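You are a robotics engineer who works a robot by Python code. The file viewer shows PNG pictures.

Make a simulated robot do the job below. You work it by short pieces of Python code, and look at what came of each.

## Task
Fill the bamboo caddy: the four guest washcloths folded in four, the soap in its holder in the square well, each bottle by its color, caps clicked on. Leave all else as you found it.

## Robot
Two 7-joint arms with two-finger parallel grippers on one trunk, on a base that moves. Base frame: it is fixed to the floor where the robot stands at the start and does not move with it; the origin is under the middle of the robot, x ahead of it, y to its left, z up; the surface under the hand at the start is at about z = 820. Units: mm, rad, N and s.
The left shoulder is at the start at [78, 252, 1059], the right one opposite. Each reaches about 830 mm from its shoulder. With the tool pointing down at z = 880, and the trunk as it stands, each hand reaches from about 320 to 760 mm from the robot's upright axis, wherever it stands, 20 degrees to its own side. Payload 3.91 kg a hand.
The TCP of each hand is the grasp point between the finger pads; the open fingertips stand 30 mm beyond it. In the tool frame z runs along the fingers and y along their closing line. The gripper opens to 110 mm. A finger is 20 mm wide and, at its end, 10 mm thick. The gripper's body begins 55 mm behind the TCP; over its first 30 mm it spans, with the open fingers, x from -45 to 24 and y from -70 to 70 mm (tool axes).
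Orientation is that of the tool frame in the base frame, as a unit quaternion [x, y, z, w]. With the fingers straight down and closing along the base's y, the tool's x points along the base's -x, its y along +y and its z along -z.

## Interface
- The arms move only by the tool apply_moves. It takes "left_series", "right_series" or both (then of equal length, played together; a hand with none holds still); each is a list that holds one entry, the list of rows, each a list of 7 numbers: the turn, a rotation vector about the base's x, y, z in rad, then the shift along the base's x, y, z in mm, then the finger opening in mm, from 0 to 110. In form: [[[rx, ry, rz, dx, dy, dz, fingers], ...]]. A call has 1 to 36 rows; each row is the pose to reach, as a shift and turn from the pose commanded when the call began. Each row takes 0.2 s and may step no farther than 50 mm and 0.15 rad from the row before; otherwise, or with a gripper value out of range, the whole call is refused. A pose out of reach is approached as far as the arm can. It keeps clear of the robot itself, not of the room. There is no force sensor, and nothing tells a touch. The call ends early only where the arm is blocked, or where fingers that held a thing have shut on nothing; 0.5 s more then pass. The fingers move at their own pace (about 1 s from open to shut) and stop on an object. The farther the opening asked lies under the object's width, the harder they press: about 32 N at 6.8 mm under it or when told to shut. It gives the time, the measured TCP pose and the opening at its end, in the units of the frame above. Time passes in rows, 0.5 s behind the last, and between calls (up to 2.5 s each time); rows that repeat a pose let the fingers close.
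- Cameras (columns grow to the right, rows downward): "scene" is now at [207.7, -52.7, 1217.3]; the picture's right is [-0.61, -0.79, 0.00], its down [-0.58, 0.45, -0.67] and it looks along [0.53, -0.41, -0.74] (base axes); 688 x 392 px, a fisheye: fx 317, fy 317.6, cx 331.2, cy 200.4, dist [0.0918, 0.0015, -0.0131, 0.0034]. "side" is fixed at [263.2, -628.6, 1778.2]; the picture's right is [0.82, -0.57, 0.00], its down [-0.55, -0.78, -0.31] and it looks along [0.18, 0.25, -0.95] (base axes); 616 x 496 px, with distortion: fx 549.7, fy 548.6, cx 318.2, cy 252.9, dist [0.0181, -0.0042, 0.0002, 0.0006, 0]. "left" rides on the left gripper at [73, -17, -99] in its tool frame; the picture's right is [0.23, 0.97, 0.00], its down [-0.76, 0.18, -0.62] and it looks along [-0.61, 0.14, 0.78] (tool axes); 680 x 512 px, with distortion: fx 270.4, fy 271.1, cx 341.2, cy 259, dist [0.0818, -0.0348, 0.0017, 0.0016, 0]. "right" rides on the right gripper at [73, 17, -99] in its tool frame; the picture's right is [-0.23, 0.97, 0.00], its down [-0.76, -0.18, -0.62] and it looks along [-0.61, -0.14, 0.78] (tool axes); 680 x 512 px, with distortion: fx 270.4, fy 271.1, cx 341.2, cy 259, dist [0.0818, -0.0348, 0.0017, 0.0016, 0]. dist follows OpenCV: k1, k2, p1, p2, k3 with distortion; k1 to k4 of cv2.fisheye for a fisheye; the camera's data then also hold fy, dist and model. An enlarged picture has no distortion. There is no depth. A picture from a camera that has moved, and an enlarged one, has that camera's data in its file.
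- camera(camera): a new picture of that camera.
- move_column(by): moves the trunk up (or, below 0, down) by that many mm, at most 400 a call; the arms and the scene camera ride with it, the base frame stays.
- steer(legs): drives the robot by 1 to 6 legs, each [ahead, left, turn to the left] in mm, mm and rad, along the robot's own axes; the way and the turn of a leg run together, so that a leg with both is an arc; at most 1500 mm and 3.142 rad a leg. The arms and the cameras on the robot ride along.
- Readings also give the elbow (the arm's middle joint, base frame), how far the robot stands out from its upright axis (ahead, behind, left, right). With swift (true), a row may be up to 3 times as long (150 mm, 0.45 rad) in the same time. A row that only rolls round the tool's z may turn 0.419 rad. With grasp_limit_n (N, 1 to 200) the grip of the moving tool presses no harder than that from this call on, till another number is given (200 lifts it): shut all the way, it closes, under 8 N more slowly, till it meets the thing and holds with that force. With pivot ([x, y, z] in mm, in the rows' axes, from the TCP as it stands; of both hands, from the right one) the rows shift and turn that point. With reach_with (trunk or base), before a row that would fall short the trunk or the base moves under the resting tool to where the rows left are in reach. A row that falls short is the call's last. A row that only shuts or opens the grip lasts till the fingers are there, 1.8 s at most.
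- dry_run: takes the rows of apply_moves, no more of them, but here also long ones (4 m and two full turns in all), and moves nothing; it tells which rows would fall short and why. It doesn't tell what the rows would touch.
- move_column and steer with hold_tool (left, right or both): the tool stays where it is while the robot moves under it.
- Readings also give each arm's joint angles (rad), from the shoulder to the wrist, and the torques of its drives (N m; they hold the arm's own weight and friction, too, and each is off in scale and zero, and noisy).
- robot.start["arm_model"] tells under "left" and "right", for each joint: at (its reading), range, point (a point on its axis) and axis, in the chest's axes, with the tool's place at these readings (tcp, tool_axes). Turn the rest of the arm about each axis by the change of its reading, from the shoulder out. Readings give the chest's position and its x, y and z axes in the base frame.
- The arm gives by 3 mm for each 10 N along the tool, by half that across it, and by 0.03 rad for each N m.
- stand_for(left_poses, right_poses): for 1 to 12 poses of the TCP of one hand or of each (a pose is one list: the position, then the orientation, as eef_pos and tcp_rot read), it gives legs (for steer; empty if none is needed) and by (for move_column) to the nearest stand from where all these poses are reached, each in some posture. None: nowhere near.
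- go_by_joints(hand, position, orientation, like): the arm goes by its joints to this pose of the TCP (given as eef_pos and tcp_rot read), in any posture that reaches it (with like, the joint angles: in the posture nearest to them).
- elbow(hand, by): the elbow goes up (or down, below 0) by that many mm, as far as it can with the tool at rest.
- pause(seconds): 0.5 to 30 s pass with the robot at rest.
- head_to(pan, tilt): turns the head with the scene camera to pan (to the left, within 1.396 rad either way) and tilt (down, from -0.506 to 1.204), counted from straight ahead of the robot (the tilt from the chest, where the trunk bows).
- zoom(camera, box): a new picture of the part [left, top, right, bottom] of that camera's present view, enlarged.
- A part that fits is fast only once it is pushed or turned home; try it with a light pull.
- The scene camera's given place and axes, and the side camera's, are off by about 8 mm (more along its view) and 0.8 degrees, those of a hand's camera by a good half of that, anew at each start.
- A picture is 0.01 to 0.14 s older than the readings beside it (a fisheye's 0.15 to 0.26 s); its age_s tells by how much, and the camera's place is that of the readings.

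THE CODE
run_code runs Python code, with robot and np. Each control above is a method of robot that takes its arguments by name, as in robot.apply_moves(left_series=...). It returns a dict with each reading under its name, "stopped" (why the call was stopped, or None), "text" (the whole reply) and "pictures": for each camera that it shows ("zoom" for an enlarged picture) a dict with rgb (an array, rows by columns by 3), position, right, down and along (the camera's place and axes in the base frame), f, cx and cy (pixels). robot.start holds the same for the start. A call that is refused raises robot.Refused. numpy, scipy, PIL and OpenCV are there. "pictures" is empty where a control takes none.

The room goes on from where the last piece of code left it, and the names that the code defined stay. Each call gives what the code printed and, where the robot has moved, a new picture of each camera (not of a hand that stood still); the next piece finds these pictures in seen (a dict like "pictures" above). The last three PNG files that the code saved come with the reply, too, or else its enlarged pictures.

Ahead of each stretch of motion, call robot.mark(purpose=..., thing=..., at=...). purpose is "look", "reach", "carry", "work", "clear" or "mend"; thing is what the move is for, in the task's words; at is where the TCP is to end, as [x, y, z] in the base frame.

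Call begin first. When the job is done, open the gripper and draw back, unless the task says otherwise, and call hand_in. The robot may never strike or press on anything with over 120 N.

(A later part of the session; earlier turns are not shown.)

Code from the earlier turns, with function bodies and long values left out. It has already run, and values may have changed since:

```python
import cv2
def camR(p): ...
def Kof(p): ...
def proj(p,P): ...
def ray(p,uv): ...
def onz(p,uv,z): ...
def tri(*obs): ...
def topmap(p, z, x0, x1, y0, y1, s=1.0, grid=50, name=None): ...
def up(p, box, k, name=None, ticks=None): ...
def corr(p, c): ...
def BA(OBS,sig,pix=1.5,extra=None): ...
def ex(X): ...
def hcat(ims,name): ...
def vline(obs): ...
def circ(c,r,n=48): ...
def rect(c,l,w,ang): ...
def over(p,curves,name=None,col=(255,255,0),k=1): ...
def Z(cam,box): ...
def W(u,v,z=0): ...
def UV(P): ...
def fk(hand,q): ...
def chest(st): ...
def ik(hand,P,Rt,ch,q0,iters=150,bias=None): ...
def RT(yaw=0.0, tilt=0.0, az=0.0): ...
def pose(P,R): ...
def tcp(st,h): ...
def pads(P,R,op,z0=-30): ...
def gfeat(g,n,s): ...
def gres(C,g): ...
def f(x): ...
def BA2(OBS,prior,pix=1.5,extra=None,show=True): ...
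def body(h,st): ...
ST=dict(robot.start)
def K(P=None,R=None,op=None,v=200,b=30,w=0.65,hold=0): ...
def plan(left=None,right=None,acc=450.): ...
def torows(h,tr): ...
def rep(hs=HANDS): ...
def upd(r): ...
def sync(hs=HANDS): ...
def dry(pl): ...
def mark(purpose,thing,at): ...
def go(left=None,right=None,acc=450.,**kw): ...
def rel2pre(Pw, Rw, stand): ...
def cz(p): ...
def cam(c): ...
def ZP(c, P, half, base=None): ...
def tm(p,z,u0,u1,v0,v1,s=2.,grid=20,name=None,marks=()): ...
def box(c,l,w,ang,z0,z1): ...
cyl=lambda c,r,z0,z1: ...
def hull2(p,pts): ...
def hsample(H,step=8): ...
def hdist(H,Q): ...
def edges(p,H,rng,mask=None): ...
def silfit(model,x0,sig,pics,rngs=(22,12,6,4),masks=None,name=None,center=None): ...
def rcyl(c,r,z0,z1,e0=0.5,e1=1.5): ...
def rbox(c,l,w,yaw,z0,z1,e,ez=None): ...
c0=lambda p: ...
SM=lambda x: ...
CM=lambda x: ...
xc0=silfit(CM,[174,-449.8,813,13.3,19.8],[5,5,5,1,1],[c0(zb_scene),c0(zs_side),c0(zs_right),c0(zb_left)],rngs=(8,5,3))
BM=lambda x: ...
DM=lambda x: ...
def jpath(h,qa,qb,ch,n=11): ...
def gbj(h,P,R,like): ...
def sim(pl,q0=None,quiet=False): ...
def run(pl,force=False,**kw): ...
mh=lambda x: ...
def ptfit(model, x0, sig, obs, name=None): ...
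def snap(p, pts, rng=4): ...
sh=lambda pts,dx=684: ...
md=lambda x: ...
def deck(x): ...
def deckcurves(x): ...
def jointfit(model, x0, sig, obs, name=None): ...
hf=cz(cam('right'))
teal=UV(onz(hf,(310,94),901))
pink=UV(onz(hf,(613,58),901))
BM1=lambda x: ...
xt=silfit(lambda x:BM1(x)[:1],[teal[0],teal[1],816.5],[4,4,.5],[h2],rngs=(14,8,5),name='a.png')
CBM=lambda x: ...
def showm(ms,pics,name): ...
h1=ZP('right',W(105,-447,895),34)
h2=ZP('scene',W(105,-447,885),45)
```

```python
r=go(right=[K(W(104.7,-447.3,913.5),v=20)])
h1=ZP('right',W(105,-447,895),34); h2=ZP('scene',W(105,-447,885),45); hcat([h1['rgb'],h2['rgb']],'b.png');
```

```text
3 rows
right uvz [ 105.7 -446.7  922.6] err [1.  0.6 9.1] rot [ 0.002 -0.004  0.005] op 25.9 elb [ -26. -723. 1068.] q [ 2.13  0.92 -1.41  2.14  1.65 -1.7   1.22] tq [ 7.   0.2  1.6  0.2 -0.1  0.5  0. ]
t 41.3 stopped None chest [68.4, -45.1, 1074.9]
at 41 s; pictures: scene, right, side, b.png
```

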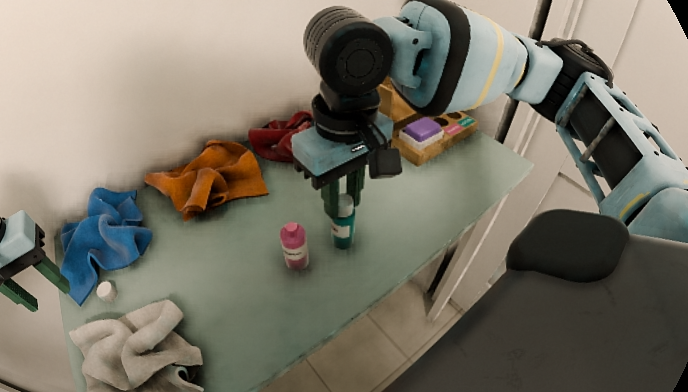

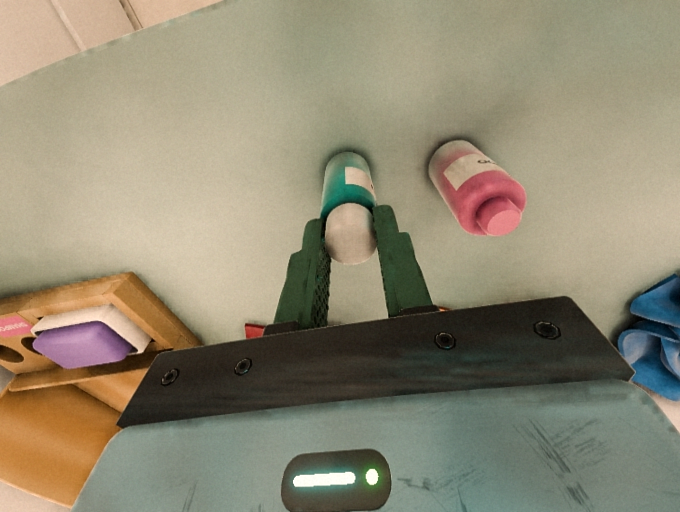

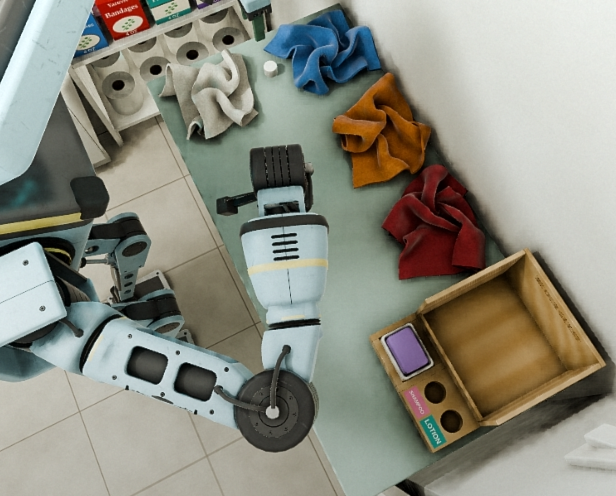

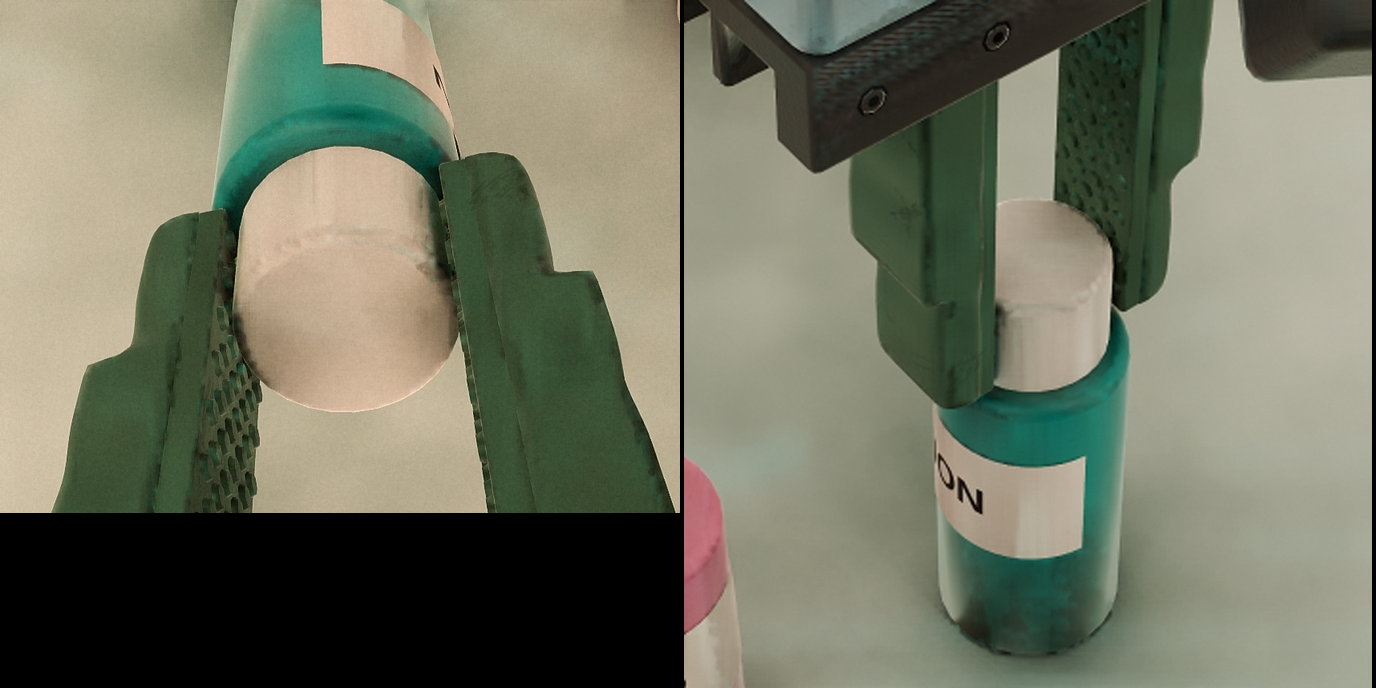

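```python
mark('carry','teal bottle',W(105,-449,950))
r=go(right=[K(W(105,-447.3,926),v=40,b=2),K(W(105,-449,950),v=60)])
h1=ZP('right',W(105,-447,900),45); h2=ZP('scene',W(105,-447,895),55); hcat([h1['rgb'],h2['rgb']],'b.png');
```

```text
4 rows
right uvz [ 105.3 -448.6  950.7] err [0.3 0.4 0.7] rot [0.002 0.002 0.003] op 25.7 elb [ -25. -722. 1080.] q [ 2.17  0.91 -1.37  2.12  1.72 -1.76  1.22] tq [14.7 -0.5  7.  -0.8  0.  -0.1  0. ]
t 42.5 stopped None chest [69.3, -45.5, 1074.8]
at 43 s; pictures: scene, right, side, b.png
```

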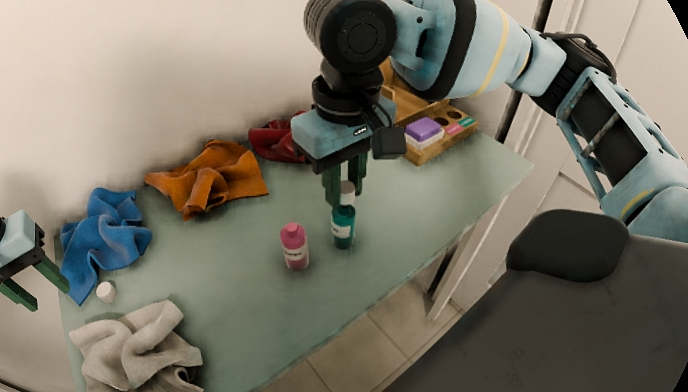

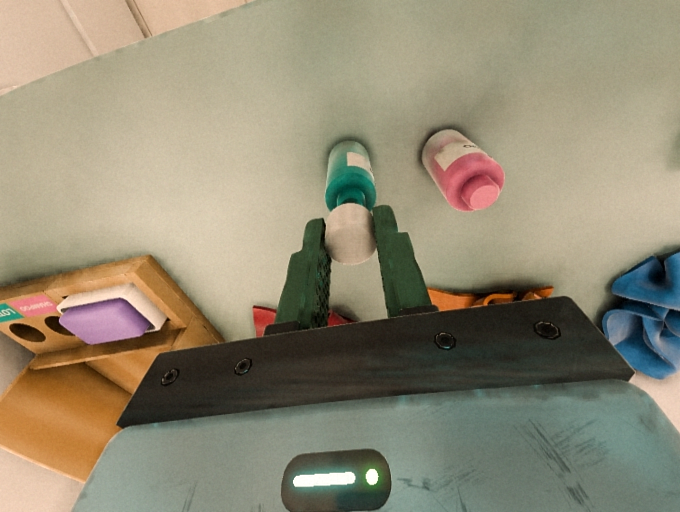

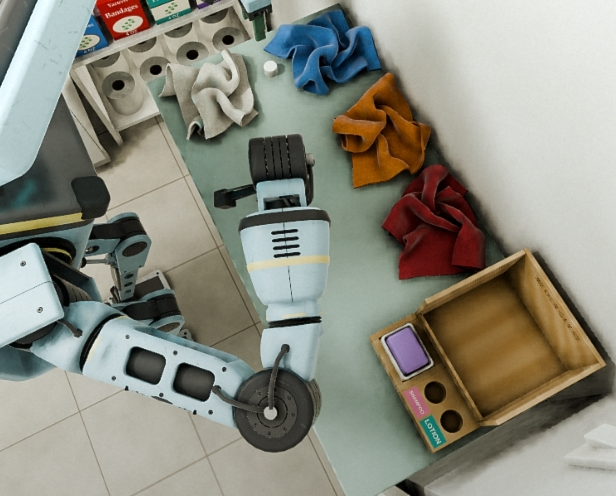

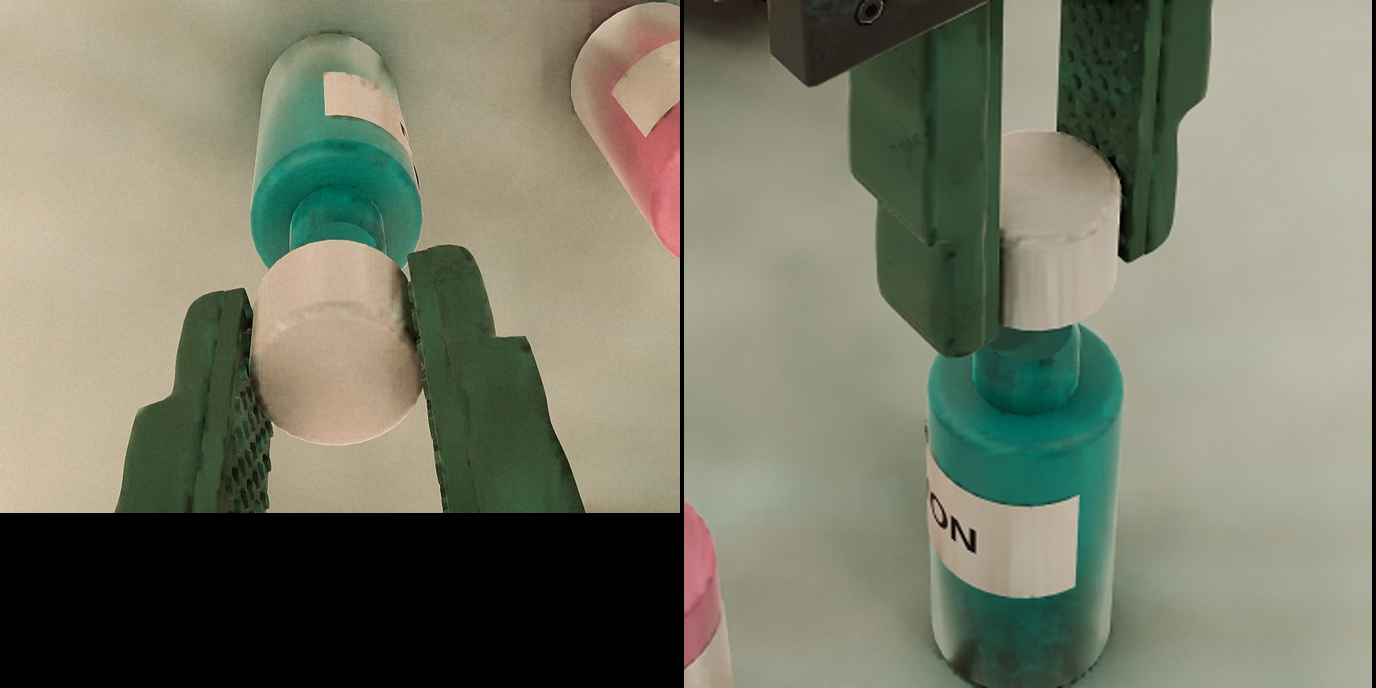

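```python
mark('mend','cap',W(104.8,-447.3,924))
r=go(right=[K(W(104.7,-447.3,938),v=50,b=2),K(W(104.7,-447.3,924),v=28,b=0),K(op=38)])
mark('work','cap',W(104.8,-447.3,940))
r=go(right=[K(W(104.8,-447.3,948),v=70,b=0),K(op=0,b=0),K(W(104.8,-447.3,939),v=25)],grasp_limit_n=200)
h1=ZP('right',W(105,-447,900),45); h2=ZP('scene',W(105,-447,885),45); hcat([h1['rgb'],h2['rgb']],'b.png');
```

```text
5 rows
right uvz [ 105.1 -446.6  923.9] err [ 0.4  0.7 -0.1] rot [0.002 0.002 0.005] op 37.8 elb [ -25. -723. 1067.] q [ 2.12  0.92 -1.39  2.14  1.66 -1.71  1.23] tq [14.7  0.7  7.1  0.  -0.   0.  -0. ]
t 43.8 stopped None chest [69.3, -45.6, 1074.8]
6 rows
right uvz [ 104.7 -447.1  943.6] err [-0.1  0.2  4.6] rot [ 0.002 -0.002  0.003] op 0.0 elb [ -25. -722. 1077.] q [ 2.17  0.91 -1.38  2.13  1.7  -1.74  1.23] tq [ 9.8  0.2  4.2 -0.  -0.1  0.4 -0. ]
t 46.0 stopped None chest [68.7, -45.3, 1074.8]
at 46 s; pictures: scene, right, side, b.png
```

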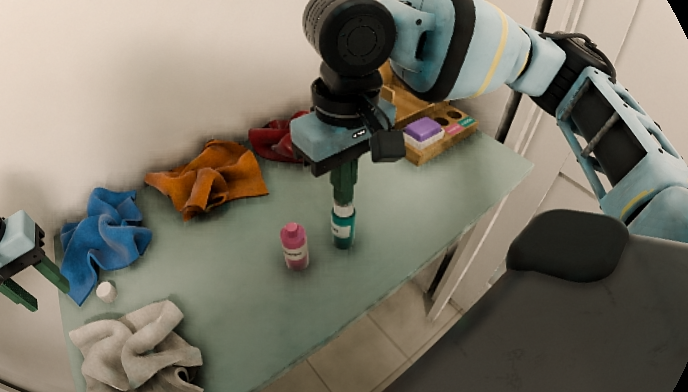

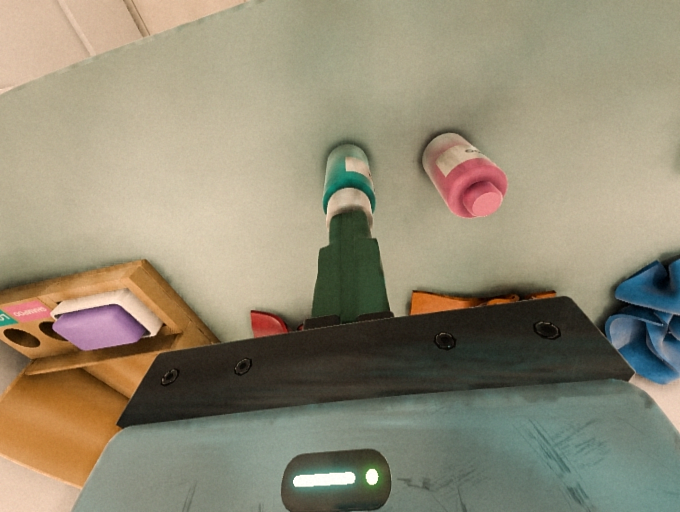

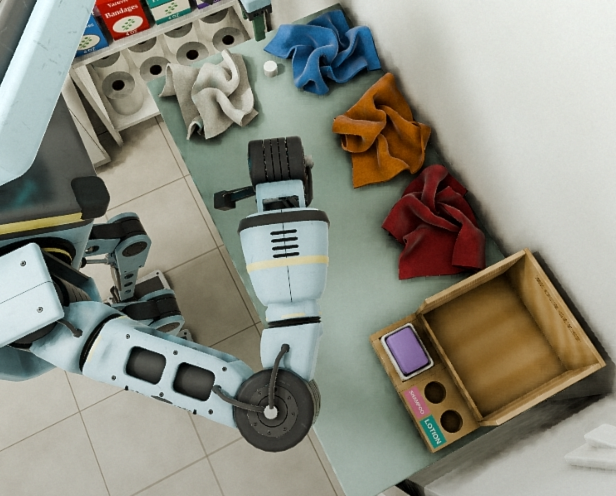

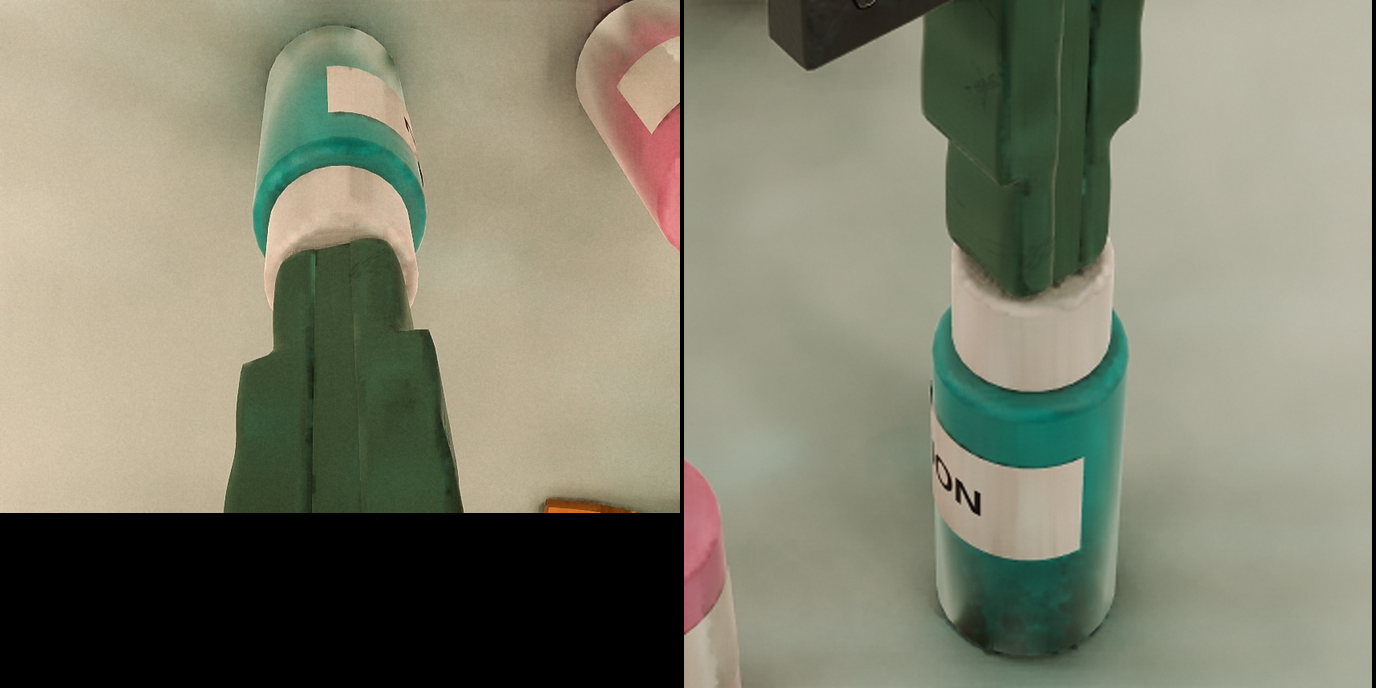

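```python
r=go(right=[K(W(104.8,-447.3,925),v=22)])
h1=ZP('right',W(105,-447,900),45); h2=ZP('scene',W(105,-447,885),45); hcat([h1['rgb'],h2['rgb']],'b.png');
```

```text
4 rows
right uvz [ 104.2 -446.7  942.2] err [-0.6  0.6 17.2] rot [-0.001 -0.008  0.003] op 0.0 elb [ -25. -722. 1076.] q [ 2.16  0.91 -1.38  2.13  1.69 -1.74  1.22] tq [ 0.5 -0.  -3.6 -0.1 -0.6  0.8 -0. ]
t 47.0 stopped None chest [67.6, -44.5, 1075.0]
at 47 s; pictures: scene, side, b.png
```

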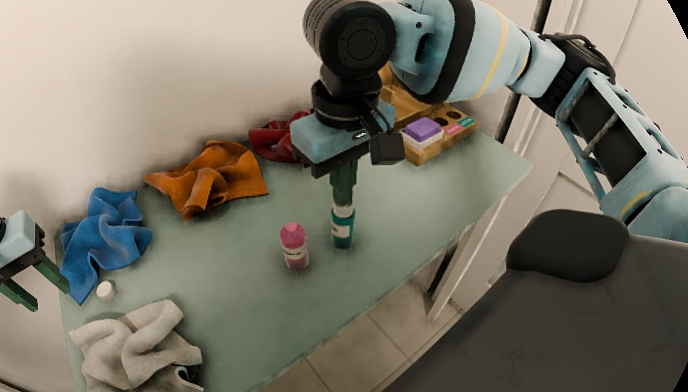

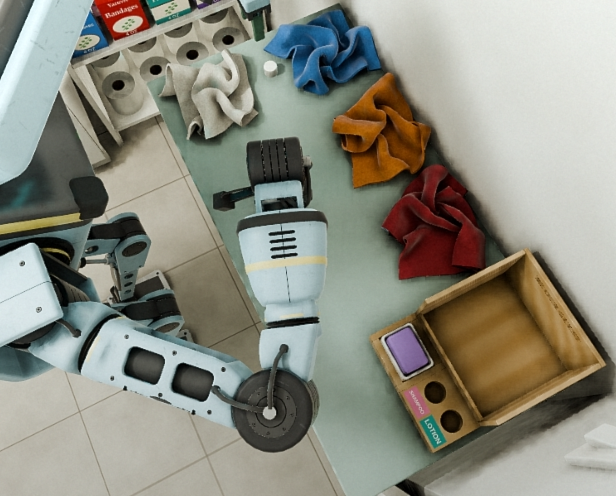

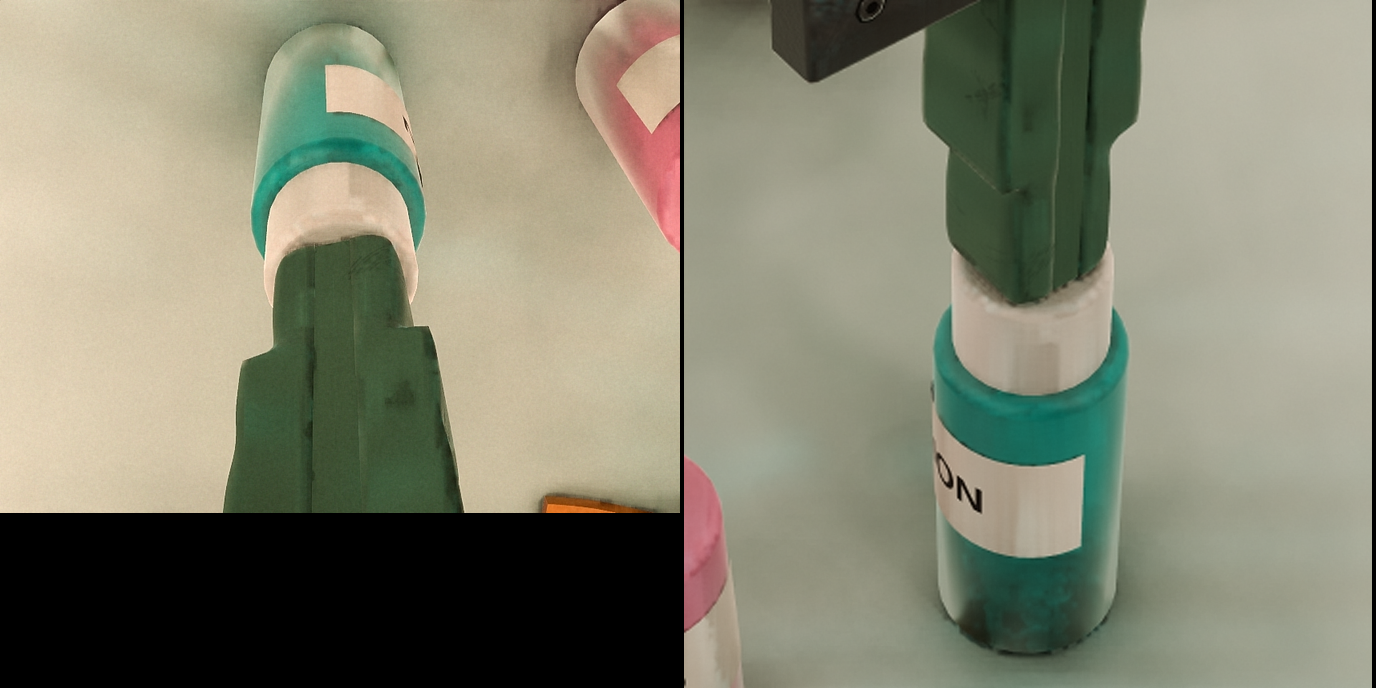

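```python
mark('reach','teal bottle',W(104.8,-447.3,926))
r=go(right=[K(W(104.8,-447.3,948),v=60,b=0),K(op=40,b=0),K(W(105.0,-447.3,926),v=60,b=0),K(op=0)],grasp_limit_n=30)
mark('carry','teal bottle',W(106,-452,960))
r=go(right=[K(W(105,-447.5,940),v=50,b=4),K(W(106,-452,960),v=80)])
h1=ZP('right',W(105,-450,905),45); h2=ZP('scene',W(105,-450,895),60); hcat([h1['rgb'],h2['rgb']],'b.png');
```

```text
8 rows
right uvz [ 104.9 -447.3  926.2] err [-0.1  0.   0.2] rot [ 0.006 -0.004  0.003] op 25.9 elb [ -26. -724. 1067.] q [ 2.12  0.92 -1.39  2.14  1.66 -1.71  1.22] tq [14.7  0.3  7.4 -0.3  0.   0.   0. ]
t 49.7 stopped None chest [69.3, -45.4, 1074.7]
4 rows
right uvz [ 106.2 -451.4  959.7] err [ 0.2  0.6 -0.3] rot [ 0.006 -0.004  0.003] op 25.7 elb [ -27. -723. 1084.] q [ 2.2   0.92 -1.37  2.11  1.74 -1.76  1.21] tq [15.2  0.   7.4 -0.9  0.1 -0.1 -0. ]
t 50.9 stopped None chest [69.4, -45.5, 1074.2]
at 51 s; pictures: scene, right, side, b.png
```

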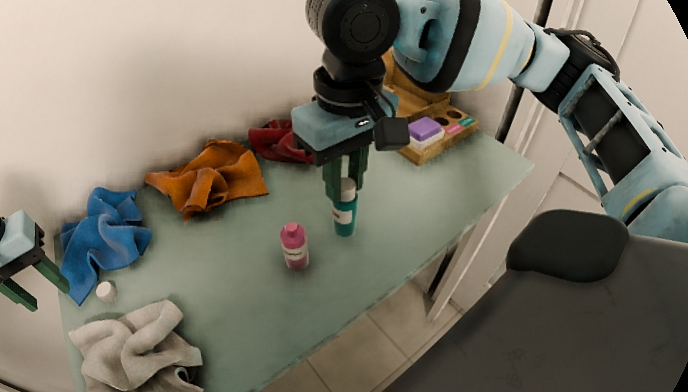

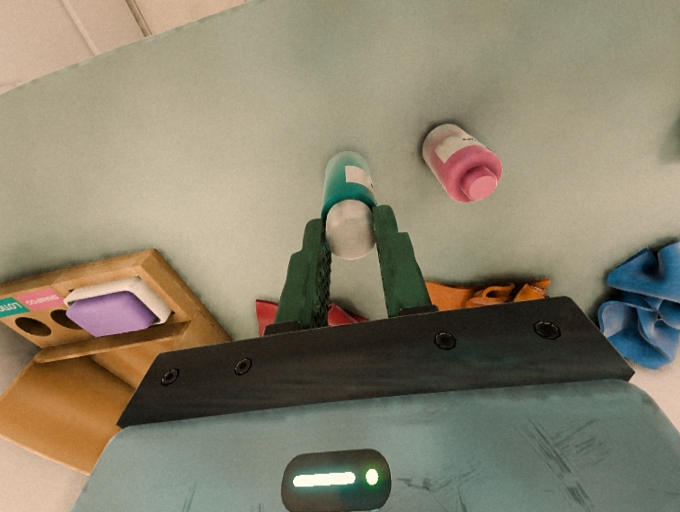

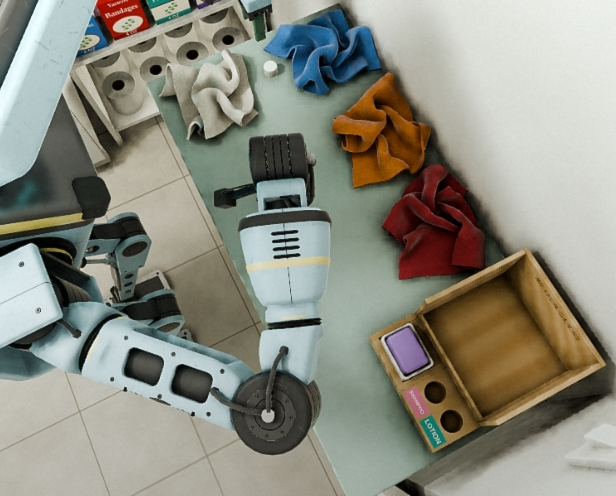

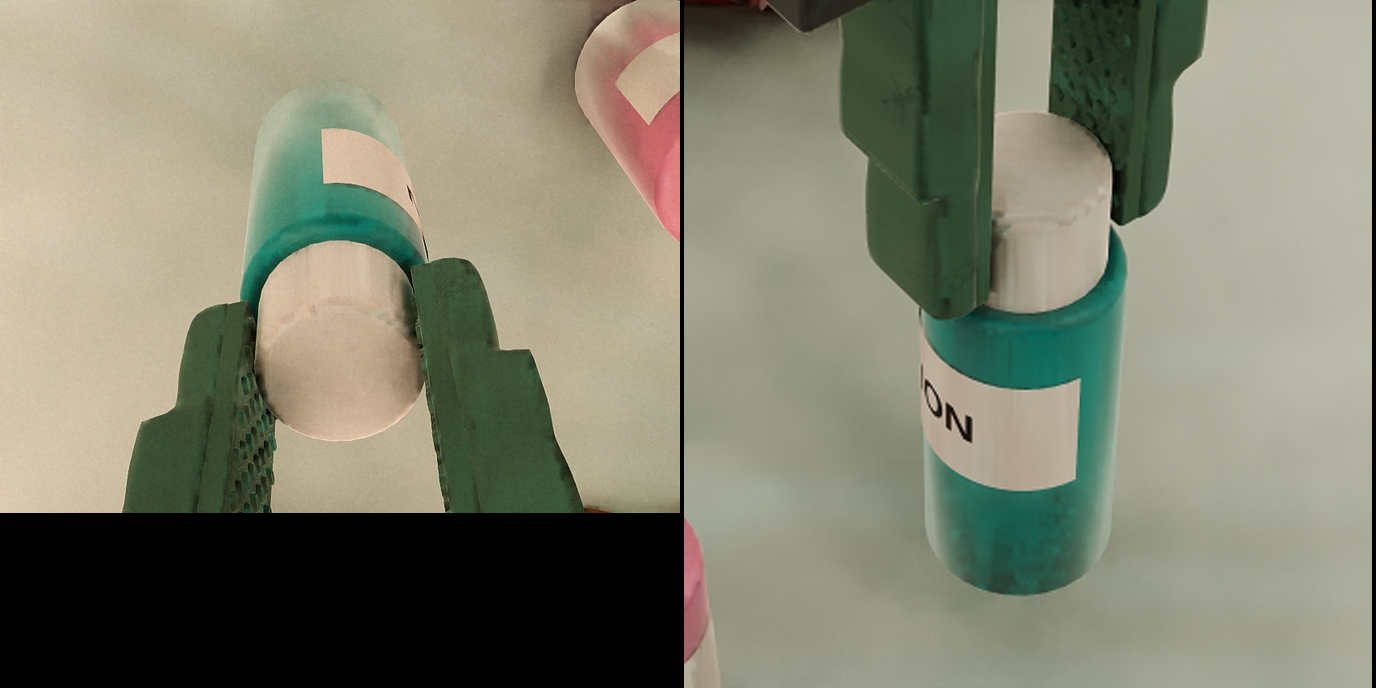

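```python
mark('carry','teal bottle',W(205,-852,964))
pl=plan(right=[K(W(115,-500,995),RT(-0.15),b=50),K(W(160,-780,998),RT(-0.95),b=60),K(W(204,-850,990),RT(-1.1),v=140,b=15),K(W(205,-851,974),v=70,b=4),K(W(205,-851,965),v=30)])
if sim(pl): r=run(pl)
```

```text
sim right 16 rows; elbow min [-133. -789. 1085.] max [ -32. -728. 1094.] wrist max u 204 min v -851 q [ 2.24  1.13 -1.4   0.95  1.45 -1.81  0.91] margin [0.68 1.28 1.16 0.41 1.08 0.1  1.78] err 0.001 
16 rows
right uvz [ 205.1 -850.9  964.8] err [ 0.1  0.1 -0.2] rot [-0.    -0.007  0.007] op 25.7 elb [ -84. -766. 1084.] q [ 2.22  1.13 -1.38  0.96  1.44 -1.81  0.9 ] tq [15.2 -0.7  6.2  1.4  0.1  0.   0.1]
t 54.4 stopped None chest [69.4, -45.5, 1074.6]
at 54 s; pictures: scene, right, side
```

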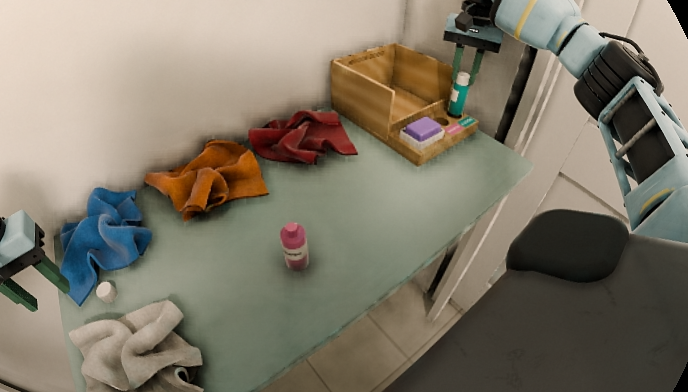

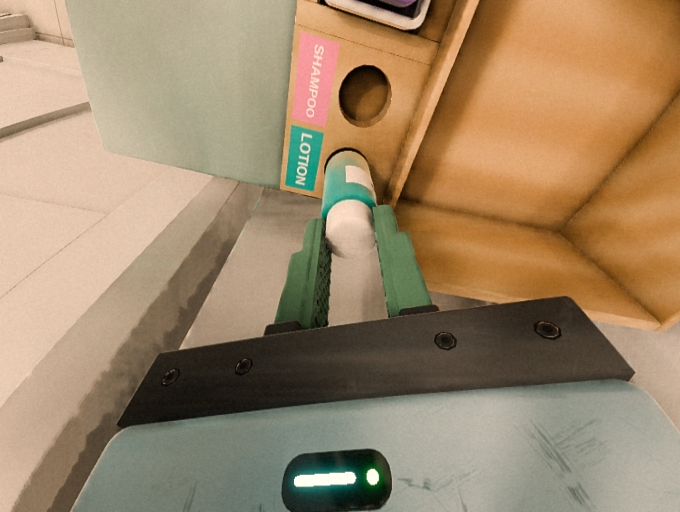

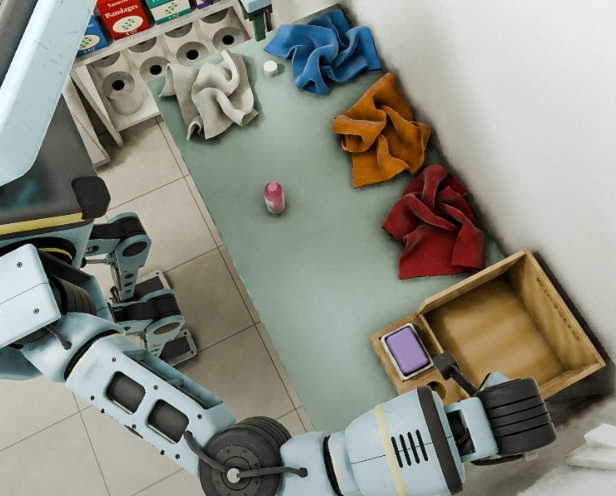

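```python
h1=ZP('right',W(195,-830,850),56); h2=ZP('scene',W(195,-835,865),62)
hcat([h1['rgb'],h2['rgb']],'b.png')
hcat([over(p,deckcurves([195.3,-720,846,0.005])+[circ(W(205.1,-850.9,855),17)],col=(0,255,255)) for p in (h1,h2)],'a.png');
```

```text
at 54 s; pictures: b.png, a.png
```

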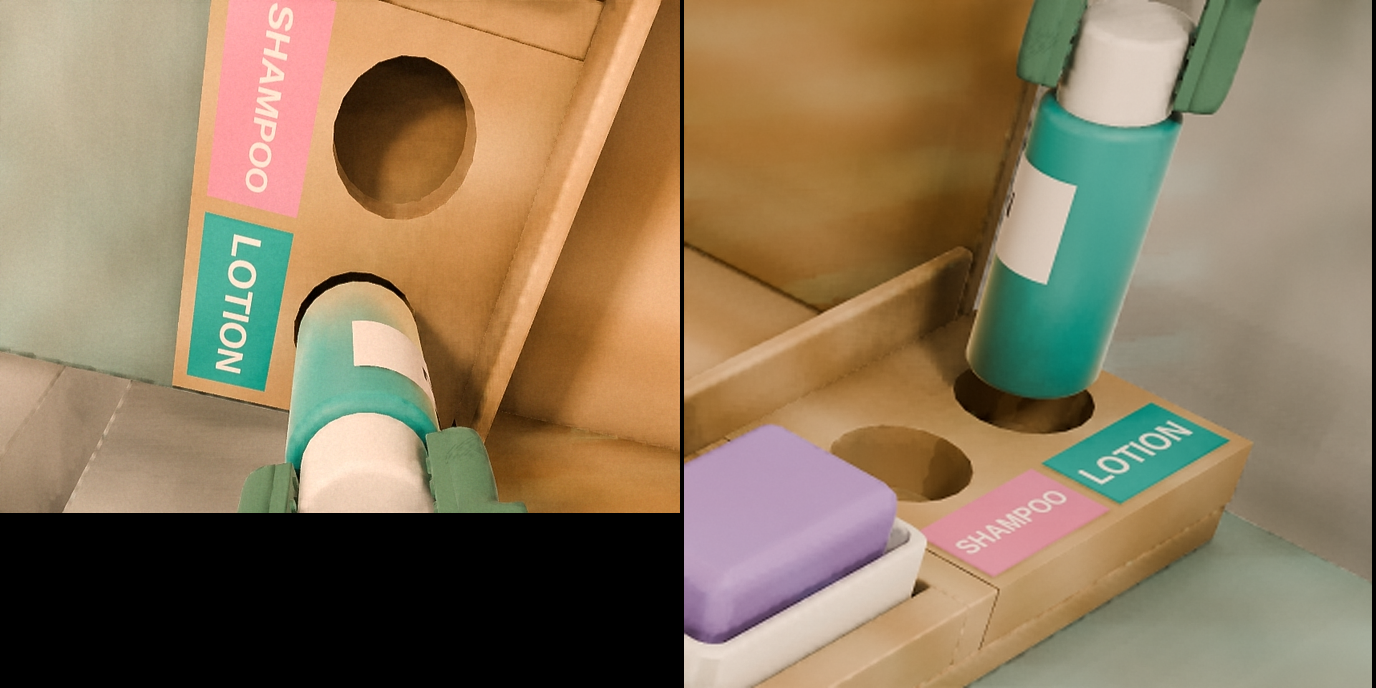

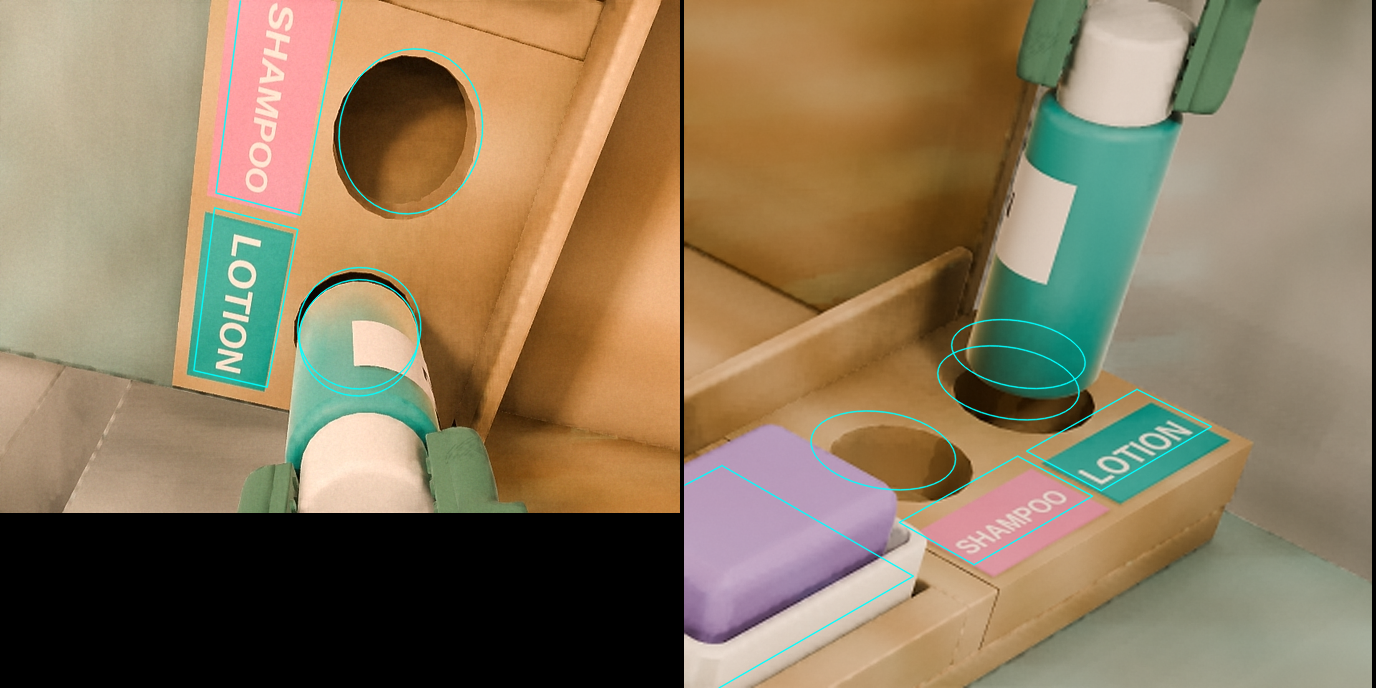

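```python
mark('carry','teal bottle',W(205.1,-852.2,938.5))
r=go(right=[K(W(205.1,-852.3,961),v=25,b=1),K(W(205.1,-852.3,949),v=20,b=1)])
if UV(tcp(ST,'right')[0])[2]-949<2:
    r=go(right=[K(W(205.1,-852.3,938),v=30)])
h1=ZP('right',W(195,-830,850),56); h2=ZP('scene',W(195,-835,865),62); hcat([h1['rgb'],h2['rgb']],'b.png');
```

```text
4 rows
right uvz [ 205.7 -852.4  948.8] err [ 0.6 -0.1 -0.2] rot [ 0.001 -0.008  0.009] op 25.7 elb [ -86. -767. 1078.] q [ 2.18  1.14 -1.37  0.96  1.45 -1.78  0.91] tq [15.3 -0.1  6.7  1.4  0.1  0.   0. ]
t 55.5 stopped None chest [69.4, -45.5, 1074.6]
2 rows
right uvz [ 205.5 -852.3  939. ] err [0.4 0.  1. ] rot [ 0.001 -0.008  0.007] op 25.7 elb [ -88. -768. 1074.] q [ 2.16  1.15 -1.37  0.97  1.46 -1.75  0.91] tq [13.9  0.1  6.2  1.4  0.1  0.   0.1]
t 56.2 stopped None chest [69.2, -45.3, 1074.6]
at 56 s; pictures: scene, right, side, b.png
```

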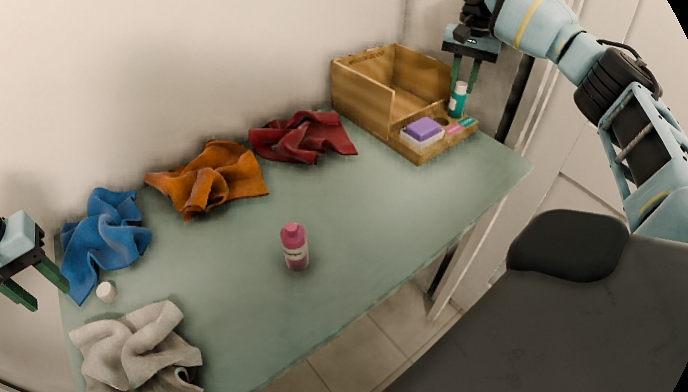

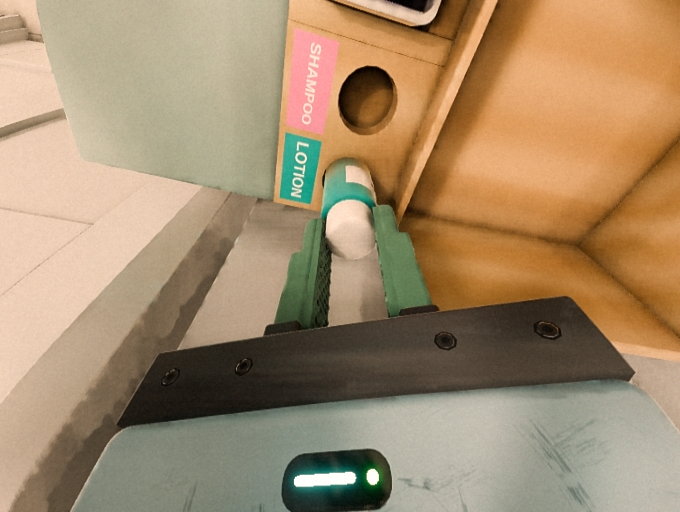

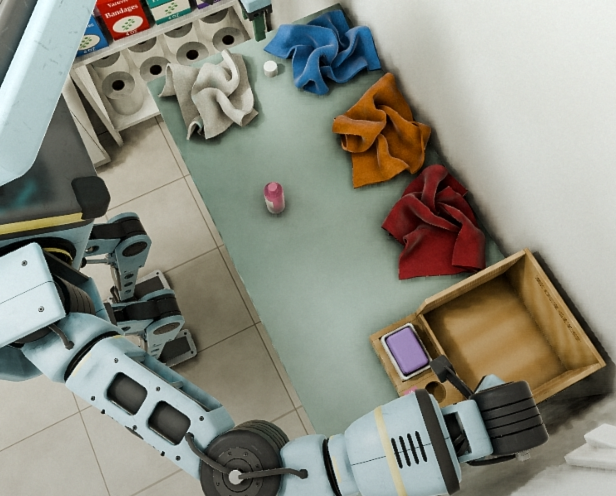

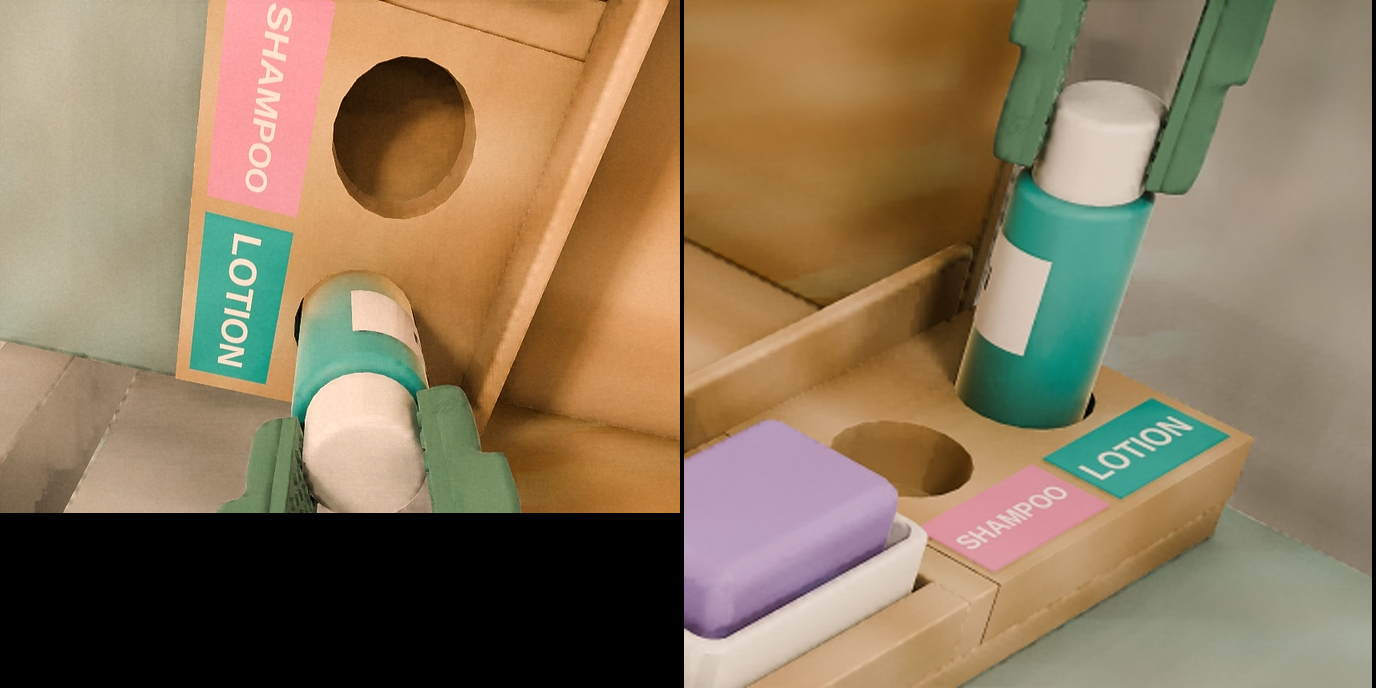

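```python
mark('clear','teal bottle',W(200,-840,980))
r=go(right=[K(W(205.3,-852.3,939),op=42,v=30,b=0,hold=1),K(W(205,-851,978),v=100)])
sync(['left'])
mark('reach','cap',W(236,-90,890))
pl=plan(right=[K(W(185,-790,990),RT(-0.9),b=60),K(W(130,-610,985),RT(0),op=44,b=20),K()],left=[K(W(236,-45,915),b=60),K(W(236,-90,905),RT(0),op=44,b=20),K(W(236,-90,890),v=40)])
if sim(pl): r=run(pl)
h1=ZP('left',W(236,-90,828),30)
xa=silfit(CM,[236,-90,815,*xc0[3:]],[5,5,8,.001,.01],[h1],rngs=(45,25,12,6,4),name='a.png')
```

```text
5 rows
right uvz [ 205.1 -850.8  978.5] err [0.1 0.2 0.5] rot [ 0.004 -0.005  0.007] op 41.6 elb [ -82. -764. 1091.] q [ 2.26  1.12 -1.4   0.93  1.45 -1.83  0.9 ] tq [15.  -2.4  6.3  1.4 -0.1 -0.   0.1]
t 57.5 stopped None chest [69.3, -45.4, 1075.1]
sim left 12 rows; elbow min [  32.  160. 1082.] max [  54.  202. 1092.] wrist max u 236 min v -89 q [ 2.19  0.5  -1.61  1.54  1.63 -1.56  1.04] margin [0.74 0.9  0.95 0.93 1.21 0.41 1.96] err 0.0 
sim right 12 rows; elbow min [-124. -785. 1083.] max [ -88. -767. 1090.] wrist max u 201 min v -839 q [ 2.22  1.22 -1.34  1.91  1.71 -1.86  0.71] margin [0.71 1.3  1.17 0.6  1.15 0.13 2.06] err 0.0 
12 rows
left uvz [235.8 -90.4 889.7] err [-0.2 -0.4 -0.3] rot [ 0.002 -0.    -0.003] op 42.9 elb [  55.  159. 1081.] q [ 2.19  0.5  -1.61  1.54  1.62 -1.56  1.04] tq [17.9 -0.8  8.   0.2 -0.1  0.1  0. ]
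right uvz [ 130.2 -609.4  984.8] err [ 0.2  0.6 -0.2] rot [ 0.004 -0.     0.009] op 44.8 elb [-111. -779. 1084.] q [ 2.22  1.22 -1.34  1.91  1.71 -1.86  0.71] tq [12.2 -1.   7.6 -0.9  0.   0.   0. ]
t 60.4 stopped None chest [69.2, -45.4, 1074.9]
fit [237.458 -92.503 812.708  13.62   20.195] median px 0.04
at 60 s; pictures: scene, right, left, side, a.png
```

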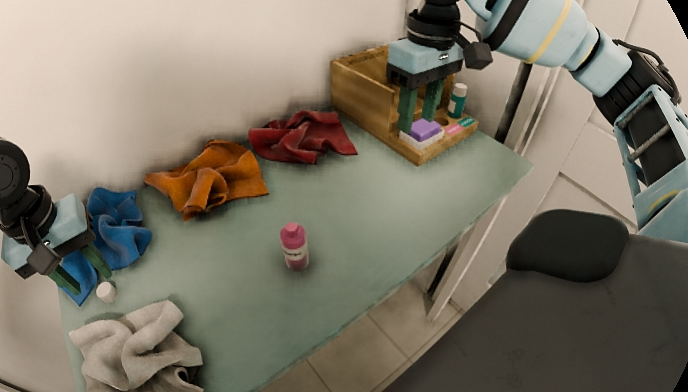

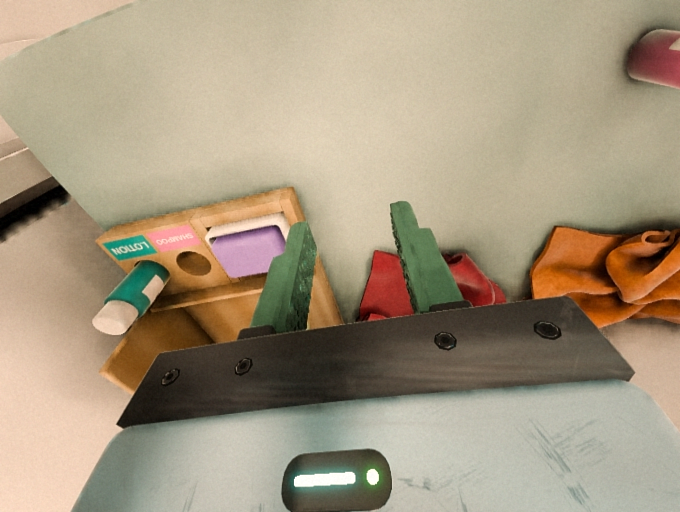

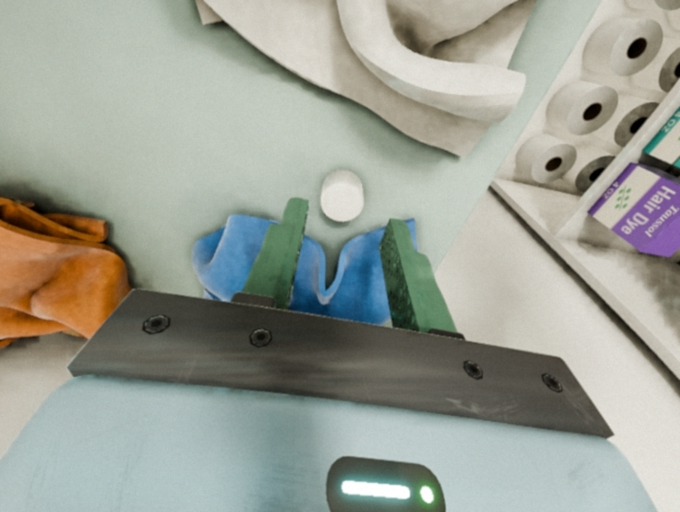

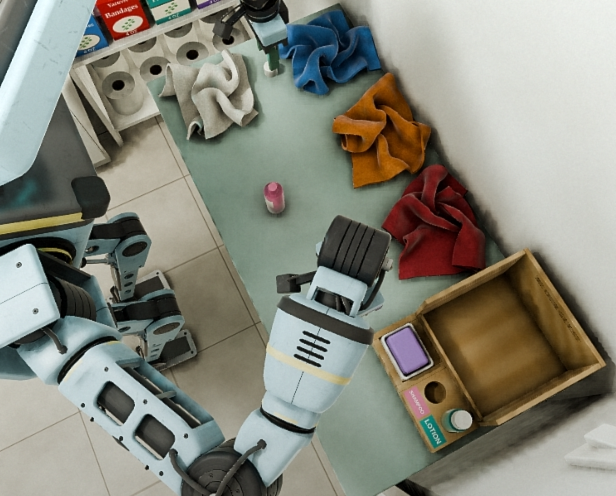

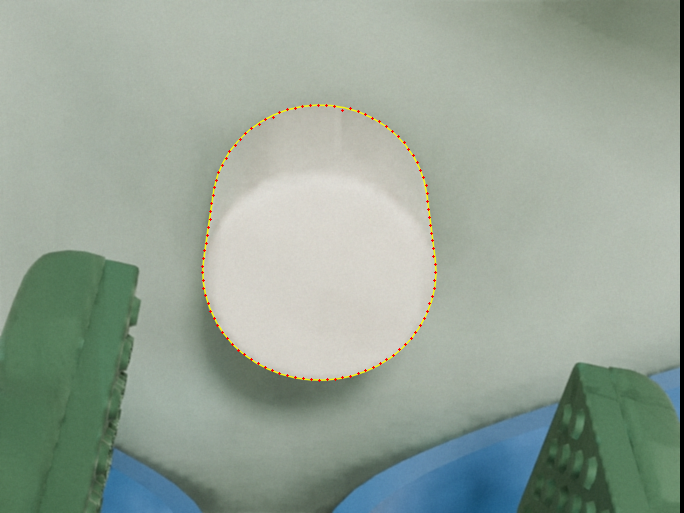

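```python
mark('reach','cap',W(237.5,-92.4,853))
r=go(left=[K(W(237.5,-92.4,853),v=70,b=0),K(op=0)],grasp_limit_n=25)
if 22<ST['left_opening']<30:
    mark('carry','cap',W(116,-371,946))
    pl=plan(left=[K(W(236,-98,935),v=140,b=35),K(W(150,-290,972),b=50),K(W(116,-371,970),v=150,b=12),K(W(116,-371,954),v=60,b=3),K(W(116,-371,946),v=22)])
    if sim(pl): r=run(pl)
    h1=ZP('left',W(116,-371,890),38); h2=ZP('scene',W(116,-371,885),45)
    showm(CBM([116,-371,905.7,116,-371,812.7]),[h1,h2],'a.png'); hcat([h1['rgb'],h2['rgb']],'b.png');
```

```text
5 rows
left uvz [237.7 -92.8 852.9] err [ 0.2 -0.4 -0.1] rot [ 0.004  0.002 -0.001] op 26.2 elb [  56.  156. 1061.] q [ 2.13  0.48 -1.63  1.52  1.57 -1.51  1.04] tq [18.3 -0.4  8.1  0.4 -0.   0.  -0. ]
t 62.3 stopped None chest [69.2, -45.4, 1074.9]
sim left 16 rows; elbow min [  56.  -68. 1067.] max [  77.  157. 1131.] wrist max u 237 min v -370 q [ 2.3  -0.2  -1.54  1.3   1.73 -1.61  1.5 ] margin [0.63 0.2  0.95 0.98 1.11 0.35 1.5 ] err 0.001 
16 rows
left uvz [ 115.7 -371.2  946.5] err [-0.3 -0.2  0.5] rot [ 0.     0.002 -0.003] op 26.2 elb [  66.  -68. 1107.] q [ 2.26 -0.2  -1.49  1.3   1.68 -1.66  1.5 ] tq [15.6  1.7  7.3 -0.1 -0.1  0.1 -0.1]
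t 66.2 stopped None chest [69.3, -45.4, 1074.2]
at 66 s; pictures: scene, left, side, a.png, b.png
```

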